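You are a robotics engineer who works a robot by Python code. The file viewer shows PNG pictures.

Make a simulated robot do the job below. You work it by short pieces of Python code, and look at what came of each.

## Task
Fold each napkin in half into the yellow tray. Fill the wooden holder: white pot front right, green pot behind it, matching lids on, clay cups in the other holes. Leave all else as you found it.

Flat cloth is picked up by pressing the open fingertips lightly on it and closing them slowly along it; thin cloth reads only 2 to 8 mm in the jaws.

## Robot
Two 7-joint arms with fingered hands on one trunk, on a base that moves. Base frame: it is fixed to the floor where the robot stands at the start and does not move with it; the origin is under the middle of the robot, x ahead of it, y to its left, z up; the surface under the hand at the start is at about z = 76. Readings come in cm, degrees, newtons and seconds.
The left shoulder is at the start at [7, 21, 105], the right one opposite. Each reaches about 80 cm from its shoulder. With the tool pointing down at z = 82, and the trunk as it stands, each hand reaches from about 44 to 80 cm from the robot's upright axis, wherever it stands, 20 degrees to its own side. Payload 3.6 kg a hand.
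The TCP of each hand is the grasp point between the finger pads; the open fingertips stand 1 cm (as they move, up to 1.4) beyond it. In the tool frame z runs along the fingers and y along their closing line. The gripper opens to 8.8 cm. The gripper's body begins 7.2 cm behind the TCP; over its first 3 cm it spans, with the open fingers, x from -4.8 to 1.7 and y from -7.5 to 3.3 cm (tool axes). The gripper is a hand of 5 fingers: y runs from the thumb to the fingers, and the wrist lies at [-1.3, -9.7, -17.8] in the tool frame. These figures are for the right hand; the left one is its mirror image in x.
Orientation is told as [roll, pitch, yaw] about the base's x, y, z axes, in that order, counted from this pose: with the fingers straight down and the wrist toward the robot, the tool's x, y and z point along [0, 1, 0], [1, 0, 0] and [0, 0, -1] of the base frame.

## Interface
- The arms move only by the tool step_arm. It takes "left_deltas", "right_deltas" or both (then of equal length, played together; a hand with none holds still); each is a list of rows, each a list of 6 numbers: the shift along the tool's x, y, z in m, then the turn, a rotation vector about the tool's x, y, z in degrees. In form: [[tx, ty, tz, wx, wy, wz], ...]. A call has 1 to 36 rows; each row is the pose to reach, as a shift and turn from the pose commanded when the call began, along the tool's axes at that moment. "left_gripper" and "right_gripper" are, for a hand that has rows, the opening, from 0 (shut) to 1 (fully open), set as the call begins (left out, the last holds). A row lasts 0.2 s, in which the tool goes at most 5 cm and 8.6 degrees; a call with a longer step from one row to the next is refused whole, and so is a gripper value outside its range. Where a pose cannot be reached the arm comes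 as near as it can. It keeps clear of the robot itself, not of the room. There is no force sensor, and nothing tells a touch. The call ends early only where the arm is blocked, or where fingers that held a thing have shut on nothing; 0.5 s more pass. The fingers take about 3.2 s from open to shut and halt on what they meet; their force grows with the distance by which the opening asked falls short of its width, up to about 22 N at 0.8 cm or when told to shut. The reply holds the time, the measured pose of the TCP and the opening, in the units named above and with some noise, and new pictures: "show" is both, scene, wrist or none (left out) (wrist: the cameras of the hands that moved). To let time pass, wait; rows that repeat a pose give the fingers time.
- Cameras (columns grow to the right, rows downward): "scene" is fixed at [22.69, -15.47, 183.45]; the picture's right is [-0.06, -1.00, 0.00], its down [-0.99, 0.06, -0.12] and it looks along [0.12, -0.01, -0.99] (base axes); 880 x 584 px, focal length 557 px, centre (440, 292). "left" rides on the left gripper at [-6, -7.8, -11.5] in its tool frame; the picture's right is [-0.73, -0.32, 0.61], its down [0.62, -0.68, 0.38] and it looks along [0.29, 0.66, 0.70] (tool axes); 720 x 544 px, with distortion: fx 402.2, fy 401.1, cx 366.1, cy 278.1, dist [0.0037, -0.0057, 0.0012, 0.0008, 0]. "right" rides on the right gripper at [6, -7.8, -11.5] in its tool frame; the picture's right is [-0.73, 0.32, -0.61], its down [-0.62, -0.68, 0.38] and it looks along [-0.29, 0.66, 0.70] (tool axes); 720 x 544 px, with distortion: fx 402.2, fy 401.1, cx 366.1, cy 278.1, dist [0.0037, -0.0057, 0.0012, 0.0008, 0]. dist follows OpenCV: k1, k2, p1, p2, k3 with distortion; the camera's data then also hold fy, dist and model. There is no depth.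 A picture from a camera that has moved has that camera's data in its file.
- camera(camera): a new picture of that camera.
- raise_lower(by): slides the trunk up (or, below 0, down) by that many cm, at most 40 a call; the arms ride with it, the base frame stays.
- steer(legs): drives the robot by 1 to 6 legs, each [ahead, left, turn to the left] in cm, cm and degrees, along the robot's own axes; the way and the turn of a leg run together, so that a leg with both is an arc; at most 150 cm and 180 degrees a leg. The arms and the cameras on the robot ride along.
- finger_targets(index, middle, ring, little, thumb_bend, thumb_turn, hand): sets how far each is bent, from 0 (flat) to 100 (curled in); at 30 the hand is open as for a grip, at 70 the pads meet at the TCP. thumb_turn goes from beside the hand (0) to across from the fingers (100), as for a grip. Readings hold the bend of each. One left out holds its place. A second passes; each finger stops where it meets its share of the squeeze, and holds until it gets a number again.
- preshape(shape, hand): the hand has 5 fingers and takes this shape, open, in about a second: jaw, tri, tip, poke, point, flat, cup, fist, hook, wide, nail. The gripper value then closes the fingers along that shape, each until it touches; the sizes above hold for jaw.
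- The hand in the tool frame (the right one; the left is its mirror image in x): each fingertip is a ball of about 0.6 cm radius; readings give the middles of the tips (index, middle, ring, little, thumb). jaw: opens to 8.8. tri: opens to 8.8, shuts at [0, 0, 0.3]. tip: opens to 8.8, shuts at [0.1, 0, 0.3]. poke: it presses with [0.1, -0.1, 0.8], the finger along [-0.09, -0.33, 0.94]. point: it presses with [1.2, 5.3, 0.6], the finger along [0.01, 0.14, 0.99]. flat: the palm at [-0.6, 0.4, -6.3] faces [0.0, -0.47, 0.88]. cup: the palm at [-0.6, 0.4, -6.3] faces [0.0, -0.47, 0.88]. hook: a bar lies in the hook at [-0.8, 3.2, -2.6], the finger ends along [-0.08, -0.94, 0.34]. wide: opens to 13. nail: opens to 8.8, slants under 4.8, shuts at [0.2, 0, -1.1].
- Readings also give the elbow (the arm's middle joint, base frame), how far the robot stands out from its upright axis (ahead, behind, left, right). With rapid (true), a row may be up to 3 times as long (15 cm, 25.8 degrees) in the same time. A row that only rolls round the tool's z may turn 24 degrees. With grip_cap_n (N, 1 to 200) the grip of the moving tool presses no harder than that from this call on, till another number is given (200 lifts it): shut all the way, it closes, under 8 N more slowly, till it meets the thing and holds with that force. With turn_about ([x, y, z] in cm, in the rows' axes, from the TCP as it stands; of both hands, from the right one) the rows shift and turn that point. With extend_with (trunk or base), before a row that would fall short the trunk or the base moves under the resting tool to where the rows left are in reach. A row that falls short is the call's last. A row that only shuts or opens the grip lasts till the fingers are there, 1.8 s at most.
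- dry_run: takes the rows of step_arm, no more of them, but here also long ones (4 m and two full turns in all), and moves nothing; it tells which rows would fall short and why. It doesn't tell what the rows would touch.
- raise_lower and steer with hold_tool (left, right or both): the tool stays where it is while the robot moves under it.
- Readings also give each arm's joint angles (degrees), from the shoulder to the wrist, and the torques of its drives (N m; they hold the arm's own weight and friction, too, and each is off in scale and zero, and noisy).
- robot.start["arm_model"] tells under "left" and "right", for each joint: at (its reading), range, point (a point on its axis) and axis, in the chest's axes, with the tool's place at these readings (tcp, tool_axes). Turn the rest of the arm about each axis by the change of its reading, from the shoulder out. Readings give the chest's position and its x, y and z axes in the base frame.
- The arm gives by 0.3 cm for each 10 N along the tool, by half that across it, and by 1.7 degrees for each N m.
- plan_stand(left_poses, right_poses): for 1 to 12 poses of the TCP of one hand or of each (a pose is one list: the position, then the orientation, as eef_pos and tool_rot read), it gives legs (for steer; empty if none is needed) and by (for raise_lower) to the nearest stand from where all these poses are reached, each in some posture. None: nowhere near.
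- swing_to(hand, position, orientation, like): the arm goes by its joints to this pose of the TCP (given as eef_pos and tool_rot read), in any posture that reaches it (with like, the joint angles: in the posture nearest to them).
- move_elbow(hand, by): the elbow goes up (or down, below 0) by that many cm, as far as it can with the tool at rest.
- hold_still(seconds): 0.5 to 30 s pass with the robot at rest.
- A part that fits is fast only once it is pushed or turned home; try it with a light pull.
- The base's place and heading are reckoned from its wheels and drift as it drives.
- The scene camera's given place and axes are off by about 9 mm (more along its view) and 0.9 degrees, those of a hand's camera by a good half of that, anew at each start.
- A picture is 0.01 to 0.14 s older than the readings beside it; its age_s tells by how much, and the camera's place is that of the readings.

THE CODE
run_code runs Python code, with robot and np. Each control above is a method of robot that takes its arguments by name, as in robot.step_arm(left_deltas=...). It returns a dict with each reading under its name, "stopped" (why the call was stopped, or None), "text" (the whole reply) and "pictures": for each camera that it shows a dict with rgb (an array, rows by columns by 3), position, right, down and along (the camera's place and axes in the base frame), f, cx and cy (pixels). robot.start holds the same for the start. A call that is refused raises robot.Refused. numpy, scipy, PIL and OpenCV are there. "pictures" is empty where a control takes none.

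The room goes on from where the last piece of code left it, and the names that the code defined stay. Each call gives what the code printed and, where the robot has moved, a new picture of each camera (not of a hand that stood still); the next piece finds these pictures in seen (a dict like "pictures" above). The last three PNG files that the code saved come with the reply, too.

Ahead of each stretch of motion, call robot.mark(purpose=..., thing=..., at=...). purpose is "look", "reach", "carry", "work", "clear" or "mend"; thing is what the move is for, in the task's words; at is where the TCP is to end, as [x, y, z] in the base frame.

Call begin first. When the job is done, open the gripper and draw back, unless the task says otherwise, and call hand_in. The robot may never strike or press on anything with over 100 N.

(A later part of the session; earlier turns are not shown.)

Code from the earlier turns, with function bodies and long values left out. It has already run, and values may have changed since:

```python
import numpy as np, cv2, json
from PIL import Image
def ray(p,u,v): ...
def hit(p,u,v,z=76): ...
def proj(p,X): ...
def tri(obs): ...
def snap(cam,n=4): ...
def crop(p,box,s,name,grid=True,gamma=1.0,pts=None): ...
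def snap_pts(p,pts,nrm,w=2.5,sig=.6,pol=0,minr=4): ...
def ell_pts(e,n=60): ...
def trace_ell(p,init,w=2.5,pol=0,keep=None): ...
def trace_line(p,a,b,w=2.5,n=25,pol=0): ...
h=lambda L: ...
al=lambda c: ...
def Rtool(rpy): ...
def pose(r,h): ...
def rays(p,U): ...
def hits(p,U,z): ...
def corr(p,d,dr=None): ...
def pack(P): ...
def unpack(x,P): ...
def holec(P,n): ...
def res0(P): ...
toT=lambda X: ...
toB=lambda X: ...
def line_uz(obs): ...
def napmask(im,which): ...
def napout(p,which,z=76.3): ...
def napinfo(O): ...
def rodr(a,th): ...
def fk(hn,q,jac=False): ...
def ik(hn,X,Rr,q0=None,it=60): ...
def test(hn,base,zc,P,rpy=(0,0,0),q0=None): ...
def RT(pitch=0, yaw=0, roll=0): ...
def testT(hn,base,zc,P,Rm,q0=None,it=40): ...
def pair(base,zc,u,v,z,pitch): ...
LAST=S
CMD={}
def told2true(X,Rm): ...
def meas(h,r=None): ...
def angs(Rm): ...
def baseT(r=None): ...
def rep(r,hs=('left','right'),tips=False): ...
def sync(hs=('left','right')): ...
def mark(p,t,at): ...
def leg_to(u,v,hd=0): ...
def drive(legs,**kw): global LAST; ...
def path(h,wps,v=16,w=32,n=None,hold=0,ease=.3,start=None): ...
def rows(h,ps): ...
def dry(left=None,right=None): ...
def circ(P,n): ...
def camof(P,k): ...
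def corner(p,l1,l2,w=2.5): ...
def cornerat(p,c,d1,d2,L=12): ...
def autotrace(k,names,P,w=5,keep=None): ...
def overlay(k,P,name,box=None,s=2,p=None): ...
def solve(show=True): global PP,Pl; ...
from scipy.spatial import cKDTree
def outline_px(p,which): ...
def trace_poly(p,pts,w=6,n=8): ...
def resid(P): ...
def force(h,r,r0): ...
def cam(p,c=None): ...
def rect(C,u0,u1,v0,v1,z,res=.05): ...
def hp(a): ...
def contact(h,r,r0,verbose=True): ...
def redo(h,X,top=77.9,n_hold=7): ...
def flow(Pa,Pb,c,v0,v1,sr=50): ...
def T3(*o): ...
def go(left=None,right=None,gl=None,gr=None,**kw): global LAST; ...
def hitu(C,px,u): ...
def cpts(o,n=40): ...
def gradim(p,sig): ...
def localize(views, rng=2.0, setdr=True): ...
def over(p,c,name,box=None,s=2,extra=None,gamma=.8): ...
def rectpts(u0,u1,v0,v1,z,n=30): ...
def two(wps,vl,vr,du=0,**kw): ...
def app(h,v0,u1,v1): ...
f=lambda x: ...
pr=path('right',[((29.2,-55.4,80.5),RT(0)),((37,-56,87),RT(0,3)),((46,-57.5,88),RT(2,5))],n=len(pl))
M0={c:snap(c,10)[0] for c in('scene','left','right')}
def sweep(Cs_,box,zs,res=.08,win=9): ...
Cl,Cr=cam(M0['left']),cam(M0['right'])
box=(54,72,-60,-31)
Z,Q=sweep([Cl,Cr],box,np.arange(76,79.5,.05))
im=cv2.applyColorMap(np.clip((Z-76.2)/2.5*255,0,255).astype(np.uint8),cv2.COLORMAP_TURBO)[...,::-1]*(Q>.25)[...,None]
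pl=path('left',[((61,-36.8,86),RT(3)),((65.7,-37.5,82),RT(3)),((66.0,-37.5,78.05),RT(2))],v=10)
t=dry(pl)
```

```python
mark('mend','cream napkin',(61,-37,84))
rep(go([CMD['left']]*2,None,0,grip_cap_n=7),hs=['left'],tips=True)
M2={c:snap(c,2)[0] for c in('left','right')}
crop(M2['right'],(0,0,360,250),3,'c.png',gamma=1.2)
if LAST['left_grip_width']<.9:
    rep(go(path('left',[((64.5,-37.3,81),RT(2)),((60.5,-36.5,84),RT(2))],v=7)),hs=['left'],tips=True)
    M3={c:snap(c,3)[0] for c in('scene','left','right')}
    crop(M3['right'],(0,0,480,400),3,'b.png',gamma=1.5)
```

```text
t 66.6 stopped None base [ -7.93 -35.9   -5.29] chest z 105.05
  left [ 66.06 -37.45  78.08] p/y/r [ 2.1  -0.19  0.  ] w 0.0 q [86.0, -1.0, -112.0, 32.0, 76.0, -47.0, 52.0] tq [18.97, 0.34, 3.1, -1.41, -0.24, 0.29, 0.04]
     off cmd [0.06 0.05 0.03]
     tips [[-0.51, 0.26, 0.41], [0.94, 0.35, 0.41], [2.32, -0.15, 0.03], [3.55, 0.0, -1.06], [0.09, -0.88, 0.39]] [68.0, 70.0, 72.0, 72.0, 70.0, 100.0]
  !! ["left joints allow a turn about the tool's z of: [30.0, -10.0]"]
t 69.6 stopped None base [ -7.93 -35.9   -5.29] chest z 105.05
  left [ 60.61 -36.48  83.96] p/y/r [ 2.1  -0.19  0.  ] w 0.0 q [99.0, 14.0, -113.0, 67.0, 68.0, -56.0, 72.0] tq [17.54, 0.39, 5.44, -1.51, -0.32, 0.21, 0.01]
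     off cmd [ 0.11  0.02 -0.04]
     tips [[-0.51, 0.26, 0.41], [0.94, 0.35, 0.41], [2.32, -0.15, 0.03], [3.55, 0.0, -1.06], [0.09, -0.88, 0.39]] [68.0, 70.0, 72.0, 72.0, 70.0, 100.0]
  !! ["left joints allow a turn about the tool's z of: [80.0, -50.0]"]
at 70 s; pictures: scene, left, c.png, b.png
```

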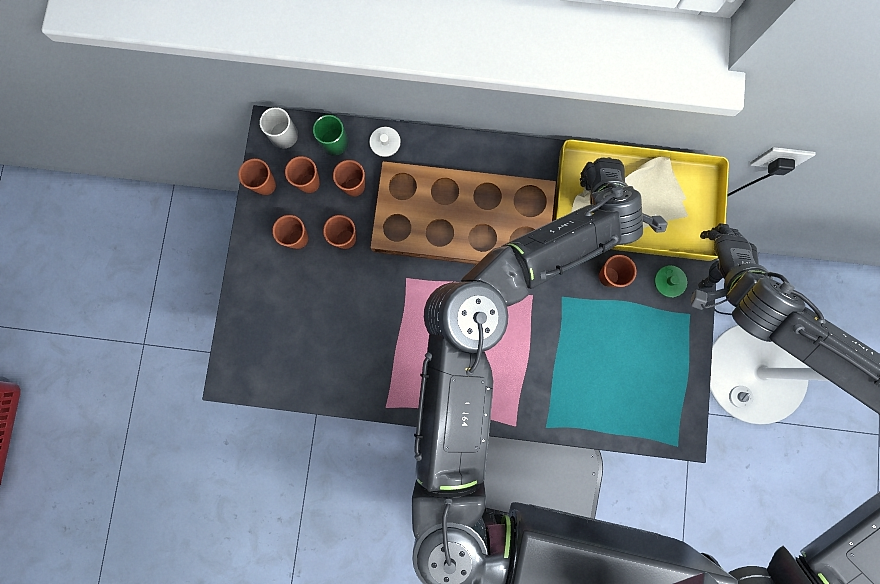

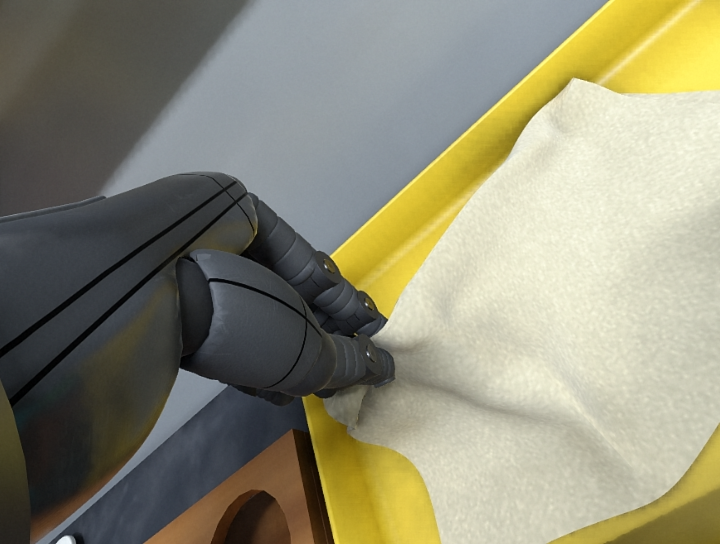

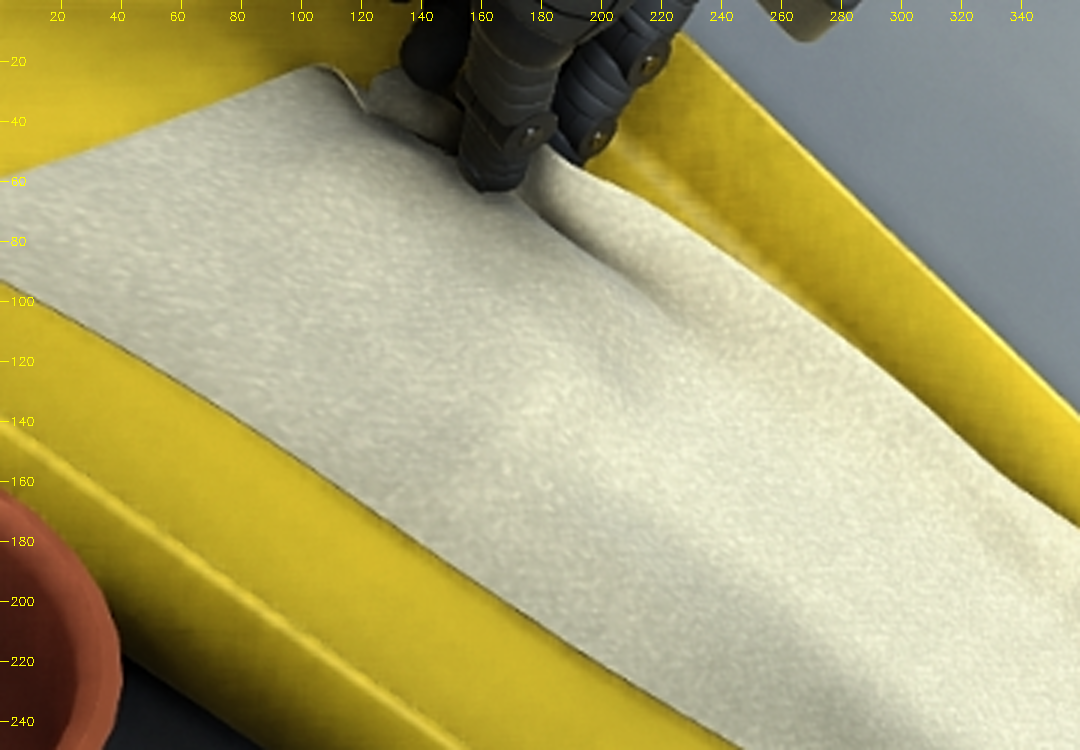

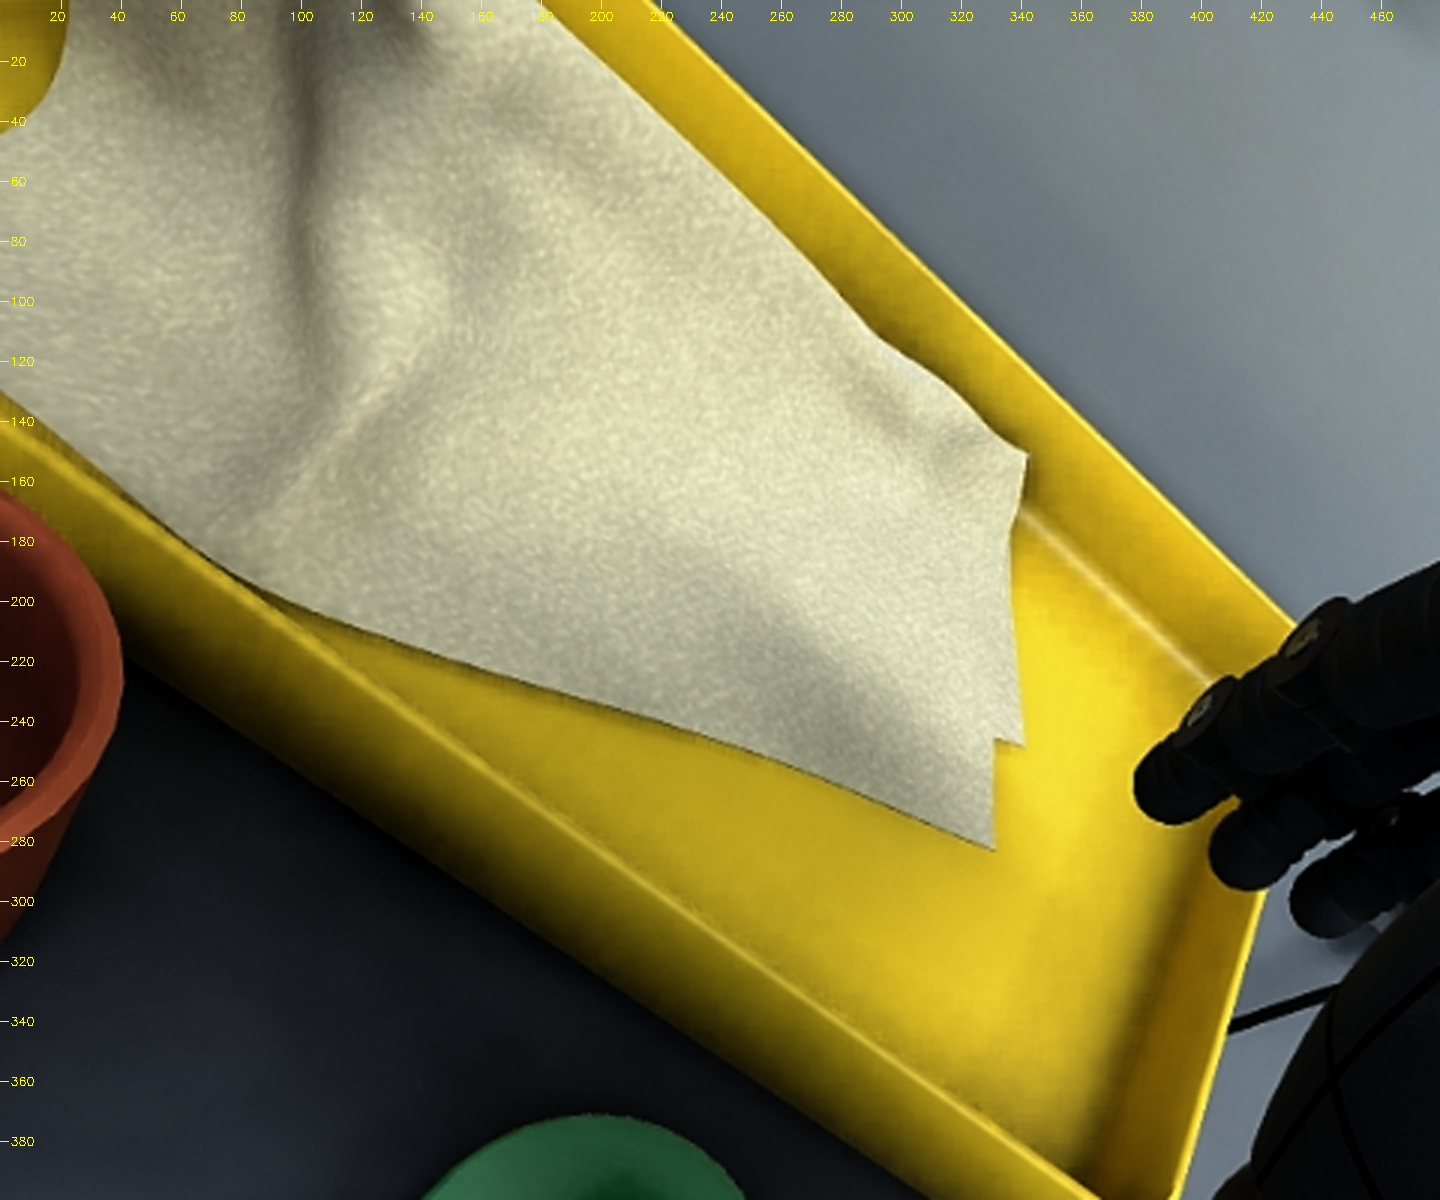

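```python
Cs,Cl,Cr=[cam(M3[c],c) for c in('scene','left','right')]
print('end',T3((Cl,573,78),(Cr,342,151),(Cs,663,157)))
def curve3(CA,pa,CB,pb):
    # points pa in view A matched against the polyline pb in view B
    pb=np.array(pb,float);t=np.linspace(0,len(pb)-1,300);Pb=np.c_[np.interp(t,range(len(pb)),pb[:,0]),np.interp(t,range(len(pb)),pb[:,1])]
    out=[]
    for u,v in pa:
        o,d=ray(CA,u,v);X=o+d*np.arange(8,45,.05)[:,None];uv=proj(CB,X);dd=cKDTree(Pb).query(uv)[0];i=np.argmin(dd);out.append(np.r_[toT(X[i]),dd[i]])
    return np.array(out)
def edge_px(p,which,box):
    m=napmask(p['rgb'],which);c=max(cv2.findContours(m,cv2.RETR_EXTERNAL,cv2.CHAIN_APPROX_NONE)[0],key=len)[:,0]
    return c[(c[:,0]>box[0])&(c[:,0]<box[2])&(c[:,1]>box[1])&(c[:,1]<box[3])]
crop(M3['scene'],(555,130,735,260),7,'a.png',gamma=1.5);crop(M3['left'],(300,50,720,544),2.5,'b.png',gamma=2)
print(curve3(Cl,[(555,98),(530,122),(508,157),(470,200),(435,248),(405,290)],Cs,[(663,157),(655,157.5),(645,163),(635,170),(625,177),(610,190)]))
print(curve3(Cr,[(325,135),(310,124),(290,110),(260,77),(225,40),(190,3)],Cs,[(663,157),(655,157.5),(645,163),(635,170),(625,177),(610,190)]))
```

```text
end (array([ 70.67, -50.35,  78.03]), array([0.47, 0.33, 0.78]))
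[[ 70.64 -49.62  77.89   0.24]
 [ 70.12 -47.79  78.24   0.02]
 [ 68.28 -45.55  79.11   0.07]
 [ 65.41 -42.7   81.43   0.04]
 [ 63.08 -40.46  83.02   0.1 ]
 [ 61.31 -38.93  84.26   0.13]]
[[ 70.28 -48.74  78.45   0.06]
 [ 69.7  -47.31  78.63   0.08]
 [ 68.33 -45.63  79.23   0.08]
 [ 65.9  -43.18  81.19   0.07]
 [ 63.7  -41.01  82.89   0.1 ]
 [ 61.81 -39.38  84.33   0.07]]
at 70 s; pictures: a.png, b.png
```

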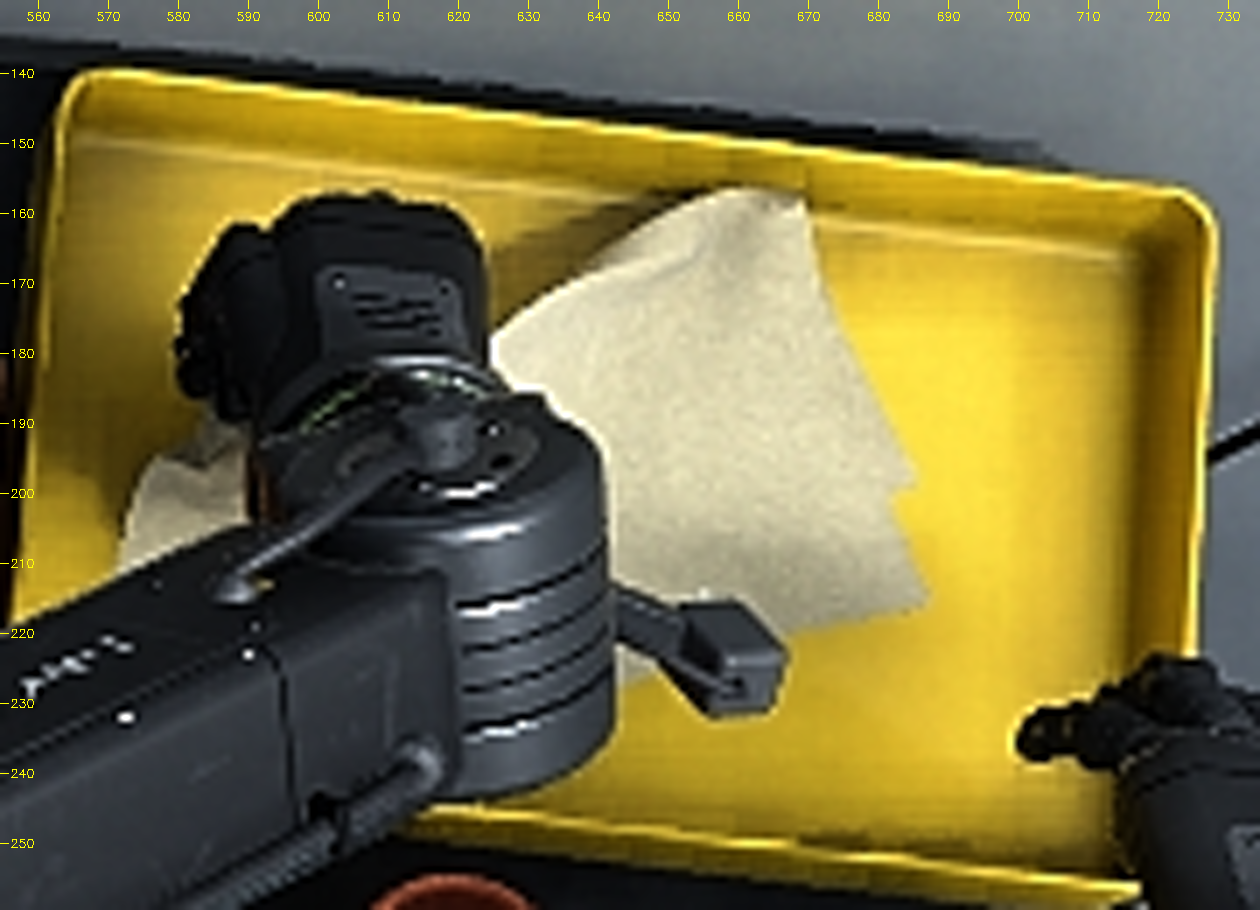

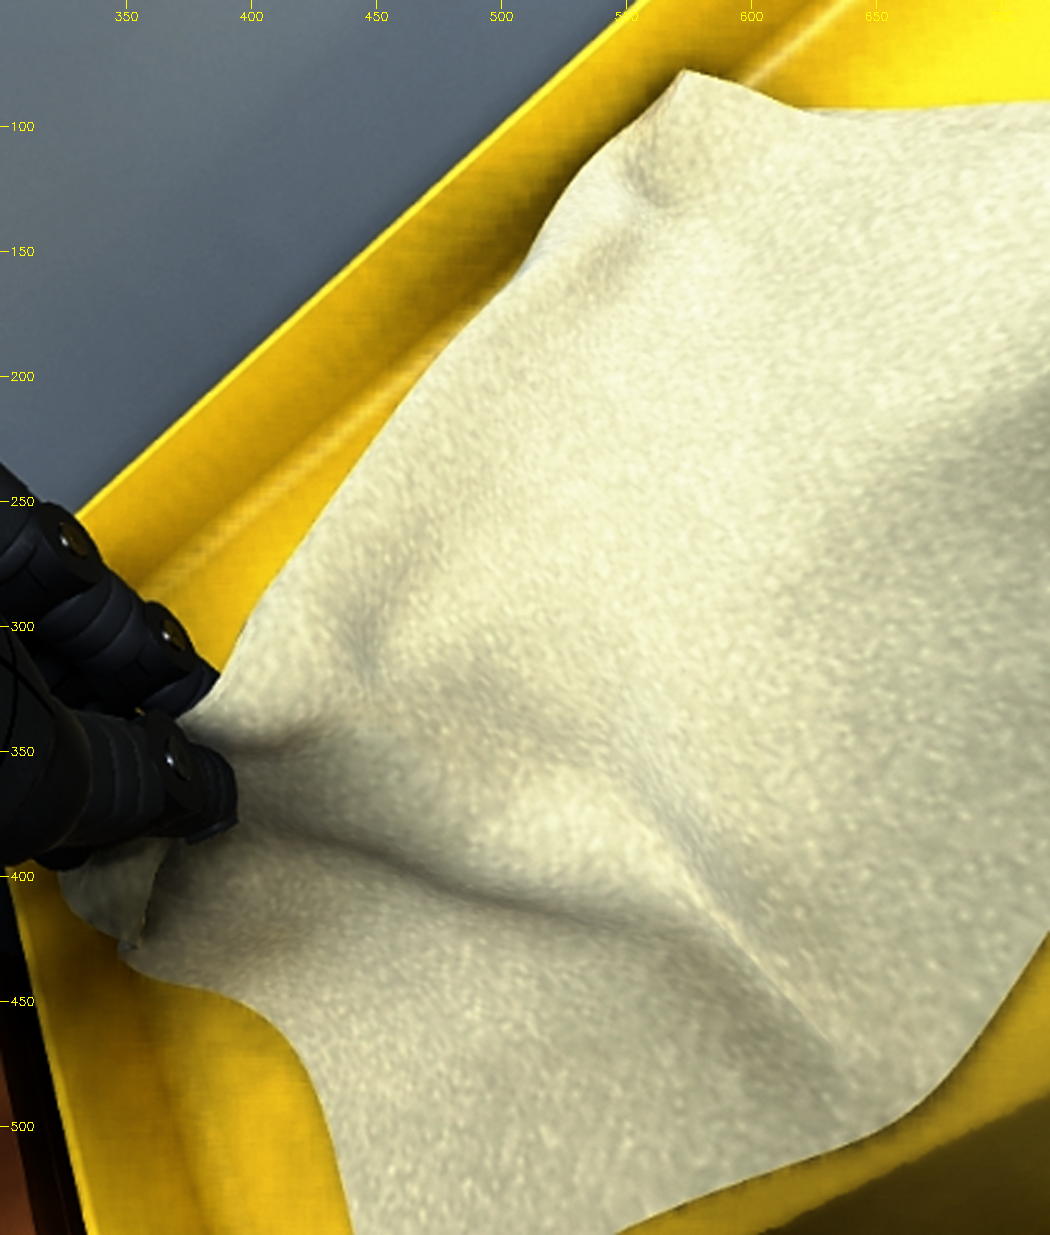

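```python
mark('mend','cream napkin',(59,-31,85.5))
pl=path('left',[((56.5,-37,86),RT(2)),((55,-35,87),RT(2)),((58.5,-31.5,85.5),RT(2))],v=7)
rep(go(pl),hs=['left'])
M4={c:snap(c,3)[0] for c in('scene','left','right')}
crop(M4['scene'],(535,130,735,280),6,'a.png',gamma=1.5);crop(M4['right'],(0,0,480,400),3,'b.png',gamma=1.5)
```

```text
t 72.6 stopped None base [ -7.93 -35.9   -5.29] chest z 105.03
  left [ 58.57 -31.43  85.52] p/y/r [ 2.   -0.19 -0.1 ] w 0.0 q [103.0, 24.0, -113.0, 81.0, 66.0, -57.0, 74.0] tq [16.62, 0.39, 5.63, -1.39, -0.47, 0.2, 0.06]
     off cmd [0.07 0.07 0.02]
  !! ["left joints allow a turn about the tool's z of: [90.0, -60.0]"]
at 73 s; pictures: scene, left, a.png, b.png
```

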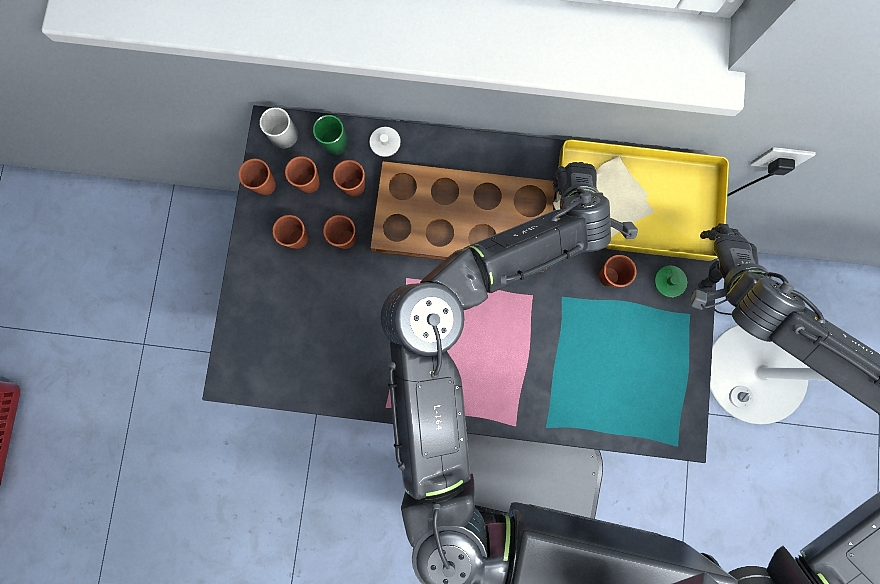

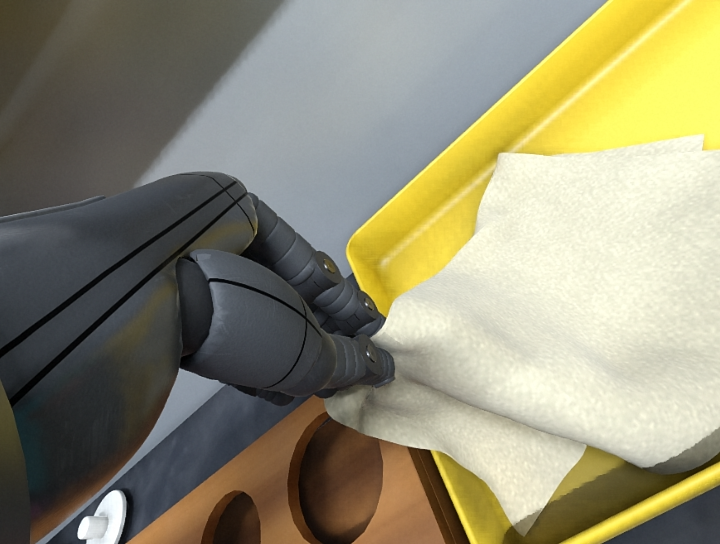

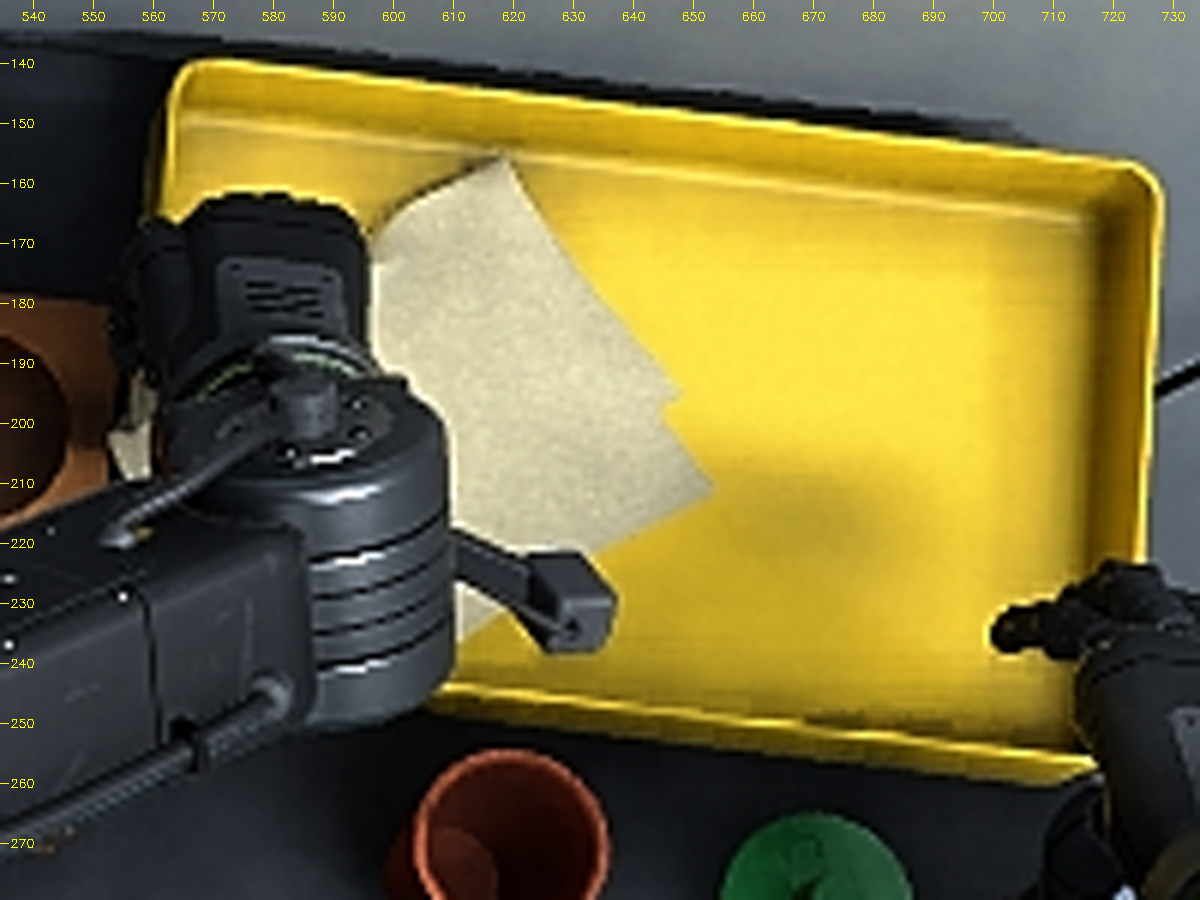

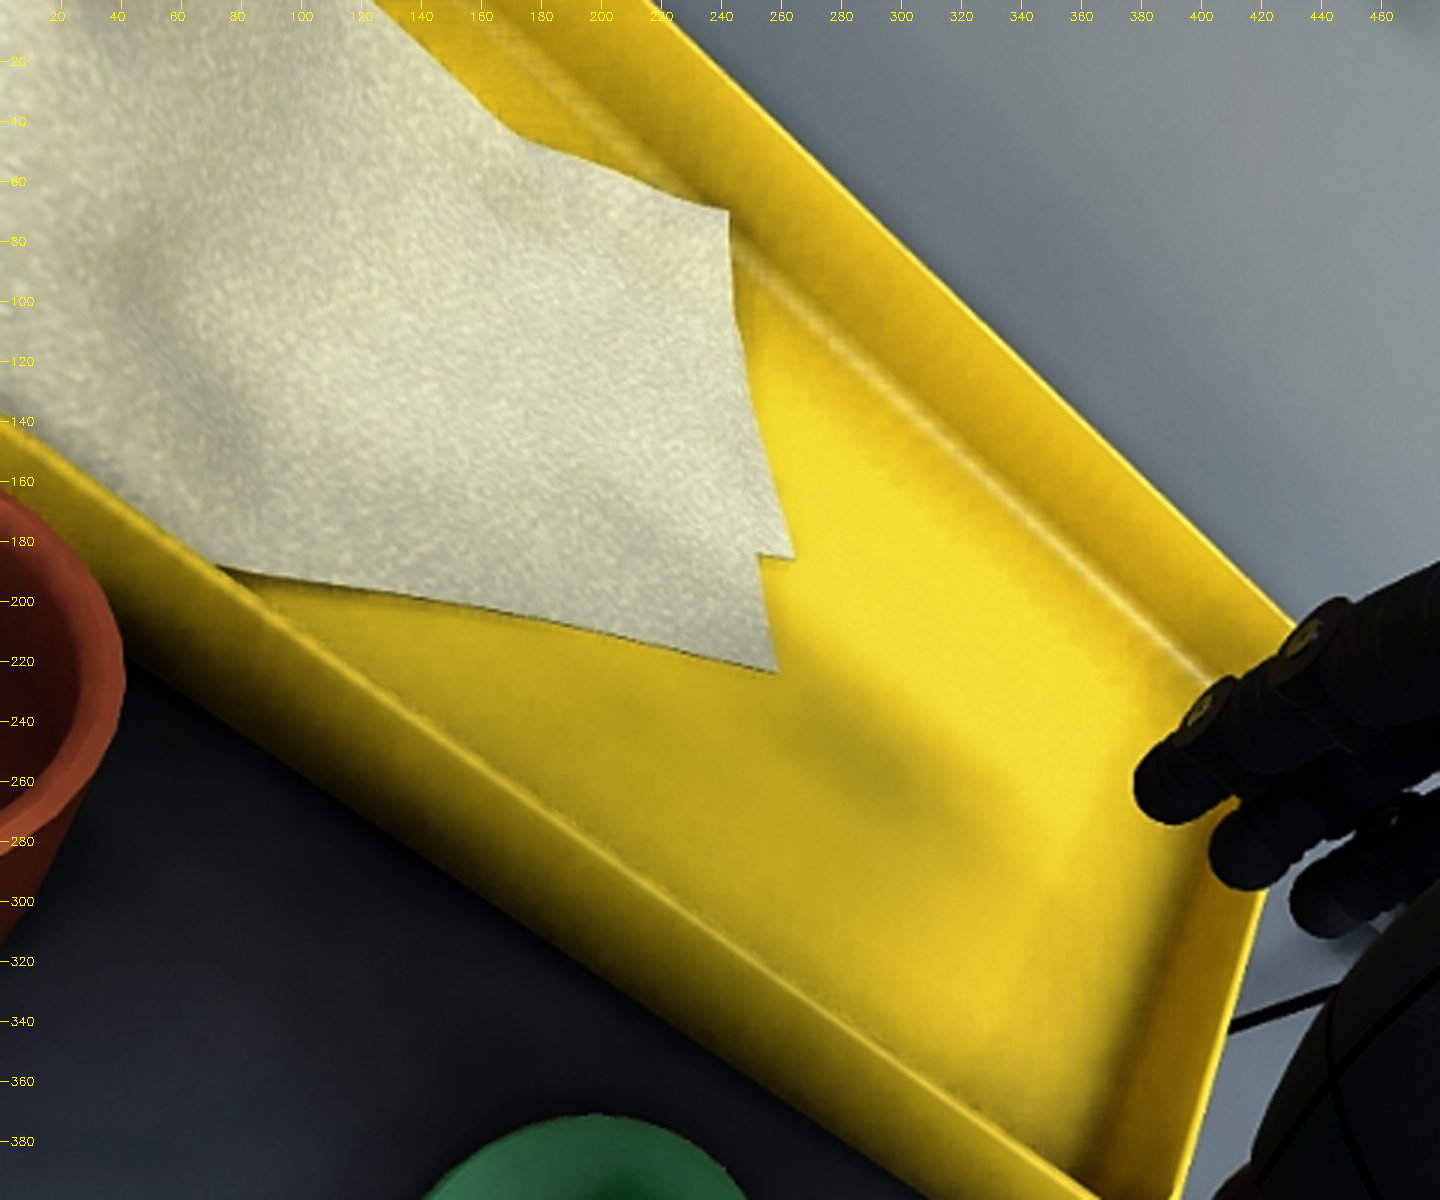

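```python
Cs,Cl,Cr=[cam(M4[c],c) for c in('scene','left','right')]
print('E',T3((Cl,499,153),(Cr,242,70),(Cs,618,155.5)),'bottom corner',T3((Cl,704,135),(Cr,264,185.5),(Cs,648,196)),'N',T3((Cr,258,224),(Cs,653.5,211)),'kink',T3((Cl,476,232),(Cr,175,47)))
Z,Q=sweep([Cl,Cr],(56,72,-50,-34),np.arange(76,80,.05),win=7)
for u in np.arange(69,58,-1): print(u,' '.join('%4.1f'%(Z[int((72-u)/.08),int((-34-v)/.08)]-76) if Q[int((72-u)/.08),int((-34-v)/.08)]>.3 else '  . ' for v in np.arange(-36,-48,-1)))
Rr=RT(-3,22);Pf=np.array([65.6,-42.3,0]);X=Pf-Rr@[-.2,2.4,0];X[2]=77.55;print(X)
pr=path('right',[((56,-50,86),RT(0,10)),((X[0]-.5,X[1]-1,81),Rr),(X,Rr)],v=10)
print(dry(None,pr))
```

```text
E (array([ 69.92, -40.87,  77.79]), array([0.08, 0.01, 0.09])) bottom corner (array([ 62.86, -47.71,  76.62]), array([0.03, 0.06, 0.05])) N (array([ 60.05, -49.15,  76.16]), array([0., 0.])) kink (array([ 66.86, -36.97,  77.25]), array([0.24, 0.24]))
69  1.0  1.2  1.4  1.5  1.6  1.9  1.5  1.1  0.6  0.7  0.8  0.6
68   .   1.5  1.5  1.5  1.5  1.6  1.3  1.1  0.5  0.4  0.3  0.0
67   .   1.6  1.5  1.5  0.6  0.6  0.8  0.7  0.6  0.5  1.0  0.2
66   .   2.8  1.6  0.6  0.5  0.6  0.6  0.6  0.6  0.5  0.4  0.0
65  3.0  2.8  0.8  0.6  0.5  0.5  0.5  0.5  0.6  0.5  0.4  0.3
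64  3.0  3.0  0.9  0.7  0.5  0.5  0.5  0.5  0.6  0.6  0.5  0.5
63  3.0  1.9  0.9  0.7  0.5  0.5  0.5  0.5  0.6  0.6  0.6   . 
62  3.0  1.7  1.0  0.6  0.5  0.5  0.5  0.5  0.5  0.6  1.4  1.4
61  2.8  1.6  1.0  0.7  0.5  0.5  0.5  0.5  0.5   .   1.5  1.5
60  3.0  2.6  1.0  0.7  0.5  0.5  0.5  0.5   .    .    .    . 
59   .    .   1.0  0.7  0.5  0.5  0.5   .    .    .    .    . 
[ 63.3  -43.01  77.55]
every row is in reach
right fingertips at the last pose, as now bent (base frame): [[58.4, -53.3, 77.0], [58.6, -54.6, 77.0], [59.0, -56.0, 77.2], [59.4, -57.3, 78.7], [49.9, -55.5, 77.6]]
at 73 s; pictures: scene
```

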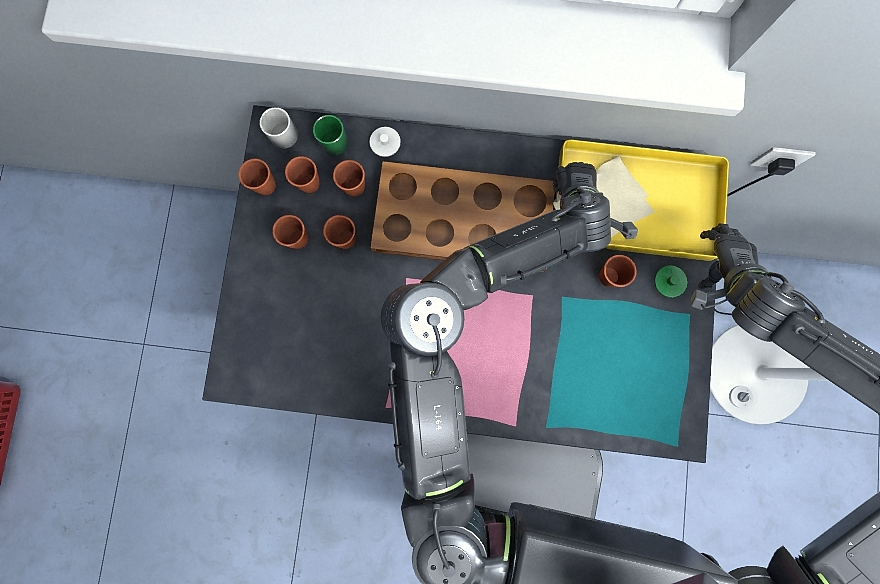

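```python
mark('mend','cream napkin',X)
X[2]=77.5
pr=path('right',[((56,-50,86),RT(0,10)),((X[0]-.5,X[1]-1,81),Rr),(X+[0,0,.7],Rr)],v=12);pr+=path('right',[(X,Rr)],n=2,start=pr[-1])
r0=LAST;rep(go(None,pr,None,.4),hs=['right'],tips=True)
```

```text
t 76.6 stopped None base [ -7.93 -35.9   -5.29] chest z 105.07
  right [ 63.46 -42.87  77.57] p/y/r [-3.   22.01 -0.2 ] w 3.53 q [82.0, -7.0, -98.0, 16.0, 98.0, -46.0, -6.0] tq [14.25, 0.08, 1.51, -0.29, 0.0, -0.15, 0.03]
     off cmd [0.16 0.14 0.07]
     tips [[0.47, 2.42, 0.4], [-0.92, 2.31, 0.36], [-2.34, 2.4, 0.07], [-3.59, 2.51, -0.9], [0.02, -2.4, 0.29]] [54.0, 54.0, 53.0, 54.0, 54.0, 100.0]
  !! ["right joints allow a turn about the tool's z of: [30.0, 0.0]"]
at 77 s; pictures: scene, right
```

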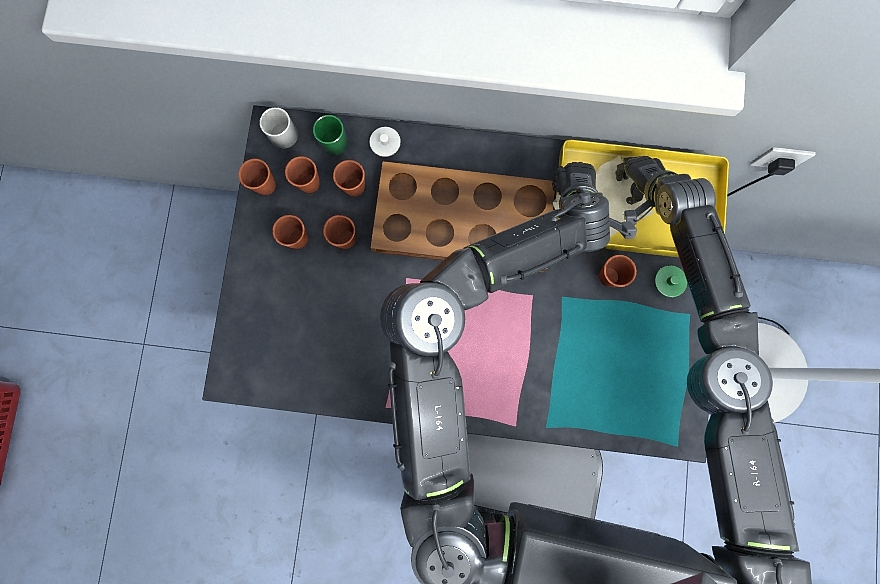

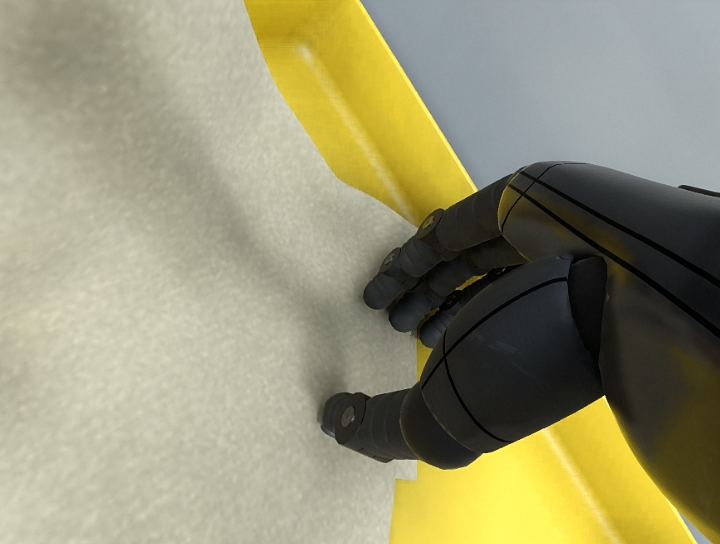

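```python
mark('mend','cream napkin',(59.6,-54.8,77.48))
pr=path('right',[((61,-48,77.48),RT(-3,12)),((59.6,-54.8,77.48),RT(-3,0))],v=6)
pl=path('left',[((61,-34.3,84.5),RT(2)),((63.5,-38.3,82.5),RT(2))],n=len(pr))
t=dry(pl,pr);print(t,len(pl))
if t.startswith('every'):
    rep(go(pl,pr),tips=True)
    M5={c:snap(c,3)[0] for c in('scene','left','right')}
    crop(M5['scene'],(535,130,755,280),6,'a.png',gamma=1.5)
```

```text
every row is in reach
left fingertips at the last pose, as now bent (base frame): [[55.6, -50.6, 82.1], [55.8, -49.2, 82.1], [55.6, -47.7, 82.5], [56.0, -46.5, 83.5], [54.6, -49.8, 82.0]]
right fingertips at the last pose, as now bent (base frame): [[50.9, -65.5, 77.1], [50.5, -66.8, 77.1], [50.4, -68.2, 77.3], [50.3, -69.5, 78.4], [46.1, -65.1, 77.3]] 15
t 79.9 stopped None base [ -7.93 -35.9   -5.29] chest z 105.04
  left [ 63.6  -38.27  82.5 ] p/y/r [ 2.1  -0.19 -0.1 ] w 0.0 q [94.0, 6.0, -111.0, 50.0, 71.0, -53.0, 63.0] tq [18.28, 0.44, 4.54, -1.53, -0.39, 0.27, 0.01]
     off cmd [ 0.1   0.03 -0.  ]
     tips [[-0.51, 0.26, 0.41], [0.94, 0.35, 0.41], [2.32, -0.15, 0.03], [3.55, 0.0, -1.06], [0.09, -0.88, 0.39]] [68.0, 70.0, 72.0, 72.0, 70.0, 100.0]
  right [ 59.69 -54.79  77.59] p/y/r [-2.7   0.31  0.  ] w 3.5 q [91.0, 22.0, -111.0, 62.0, 75.0, -45.0, 46.0] tq [14.17, 0.67, 4.26, -1.14, -0.05, -0.12, -0.02]
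     off cmd [0.09 0.01 0.11]
     tips [[0.5, 2.31, 0.33], [-0.92, 2.31, 0.36], [-2.34, 2.4, 0.07], [-3.59, 2.51, -0.9], [0.02, -2.4, 0.29]] [54.0, 54.0, 53.0, 54.0, 54.0, 100.0]
  !! ["left joints allow a turn about the tool's z of: [50.0, -30.0]", "right joints allow a turn about the tool's z of: [30.0, -50.0]"]
at 80 s; pictures: scene, right, left, a.png
```

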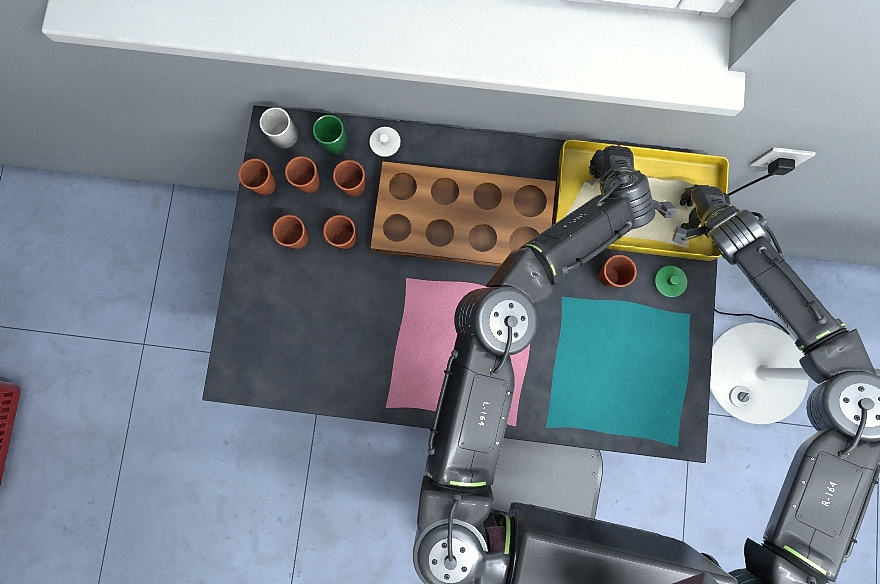

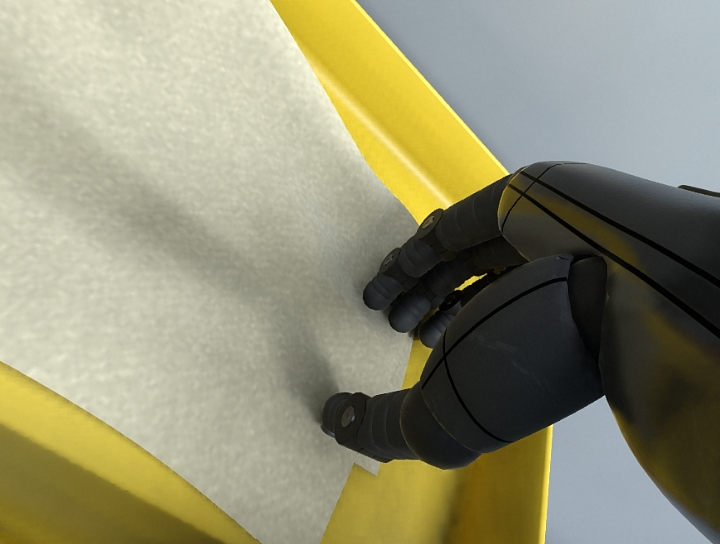

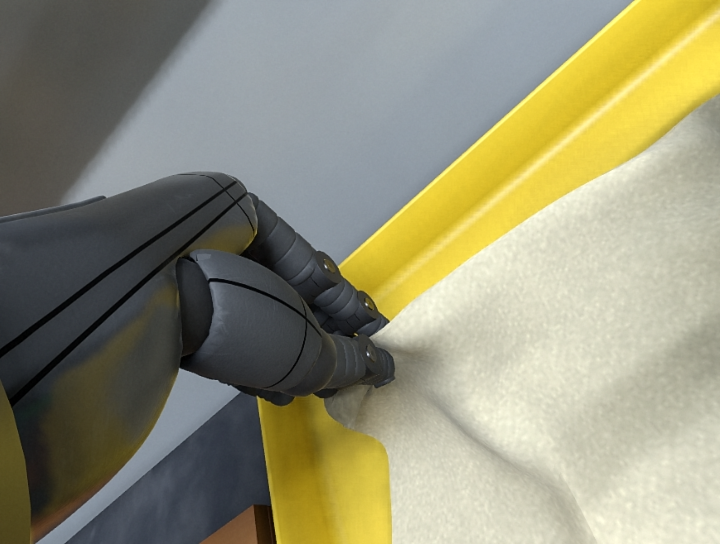

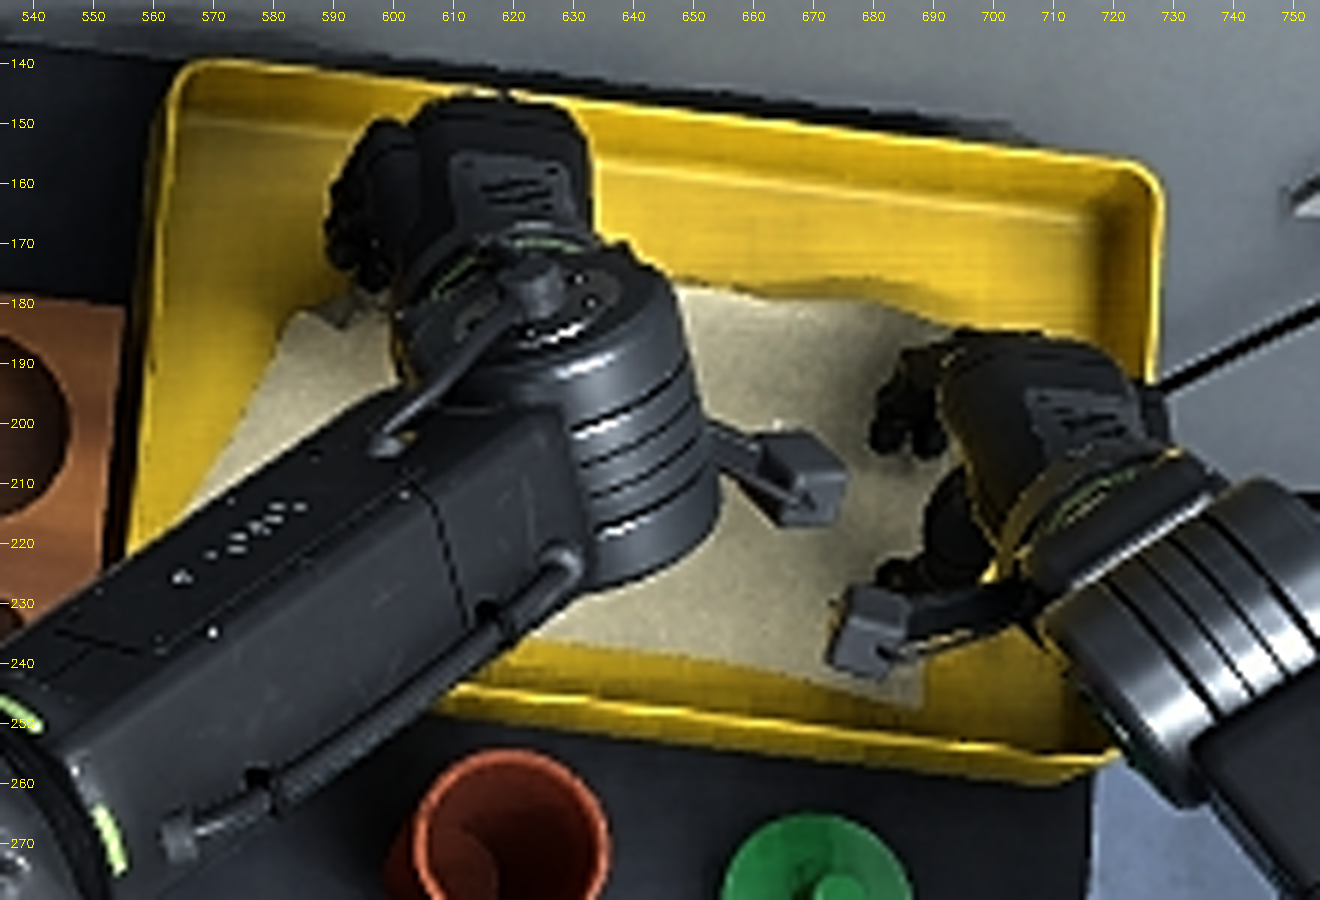

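```python
Cs,Cl,Cr=[cam(M5[c],c) for c in('scene','left','right')]
def contour_px(p,box,which='cream'):
    return edge_px(p,which,box)
pb=[(719,96),(690,115),(660,140),(620,164),(570,191),(520,224),(470,259),(420,297)]
print(curve3(Cr,[(412,215),(395,196),(375,175),(355,143),(325,90),(295,40),(273,3)],Cl,pb))
print(curve3(Cr,[(412,215),(395,196),(375,175),(355,143),(325,90)],Cs,[(697,185),(690,182),(680,179.5),(665,179.3),(648,177.5)]))
print(toT(hits(Cr,[(412,340),(378,475),(354,463),(322,540)],76.5)[0]))
crop(M5['right'],(250,100,470,360),5,'a.png',gamma=1.3)
```

```text
[[ 66.19 -53.79  77.87   0.53]
 [ 66.25 -52.67  77.92   0.34]
 [ 66.05 -51.41  78.13   0.34]
 [ 65.8  -49.94  78.74   0.15]
 [ 65.51 -47.95  79.66   0.29]
 [ 65.2  -46.36  80.39   0.24]
 [ 64.87 -45.39  80.94   0.04]]
[[ 66.46 -53.88  77.67   0.06]
 [ 66.44 -52.73  77.77   0.01]
 [ 66.24 -51.45  77.98   0.08]
 [ 65.8  -49.94  78.74   0.02]
 [ 65.38 -47.97  79.74   0.05]]
[[ 62.04 -56.85  76.5 ]
 [ 56.74 -57.39  76.5 ]
 [ 56.62 -56.36  76.5 ]
 [ 54.32 -56.28  76.5 ]]
at 80 s; pictures: a.png
```

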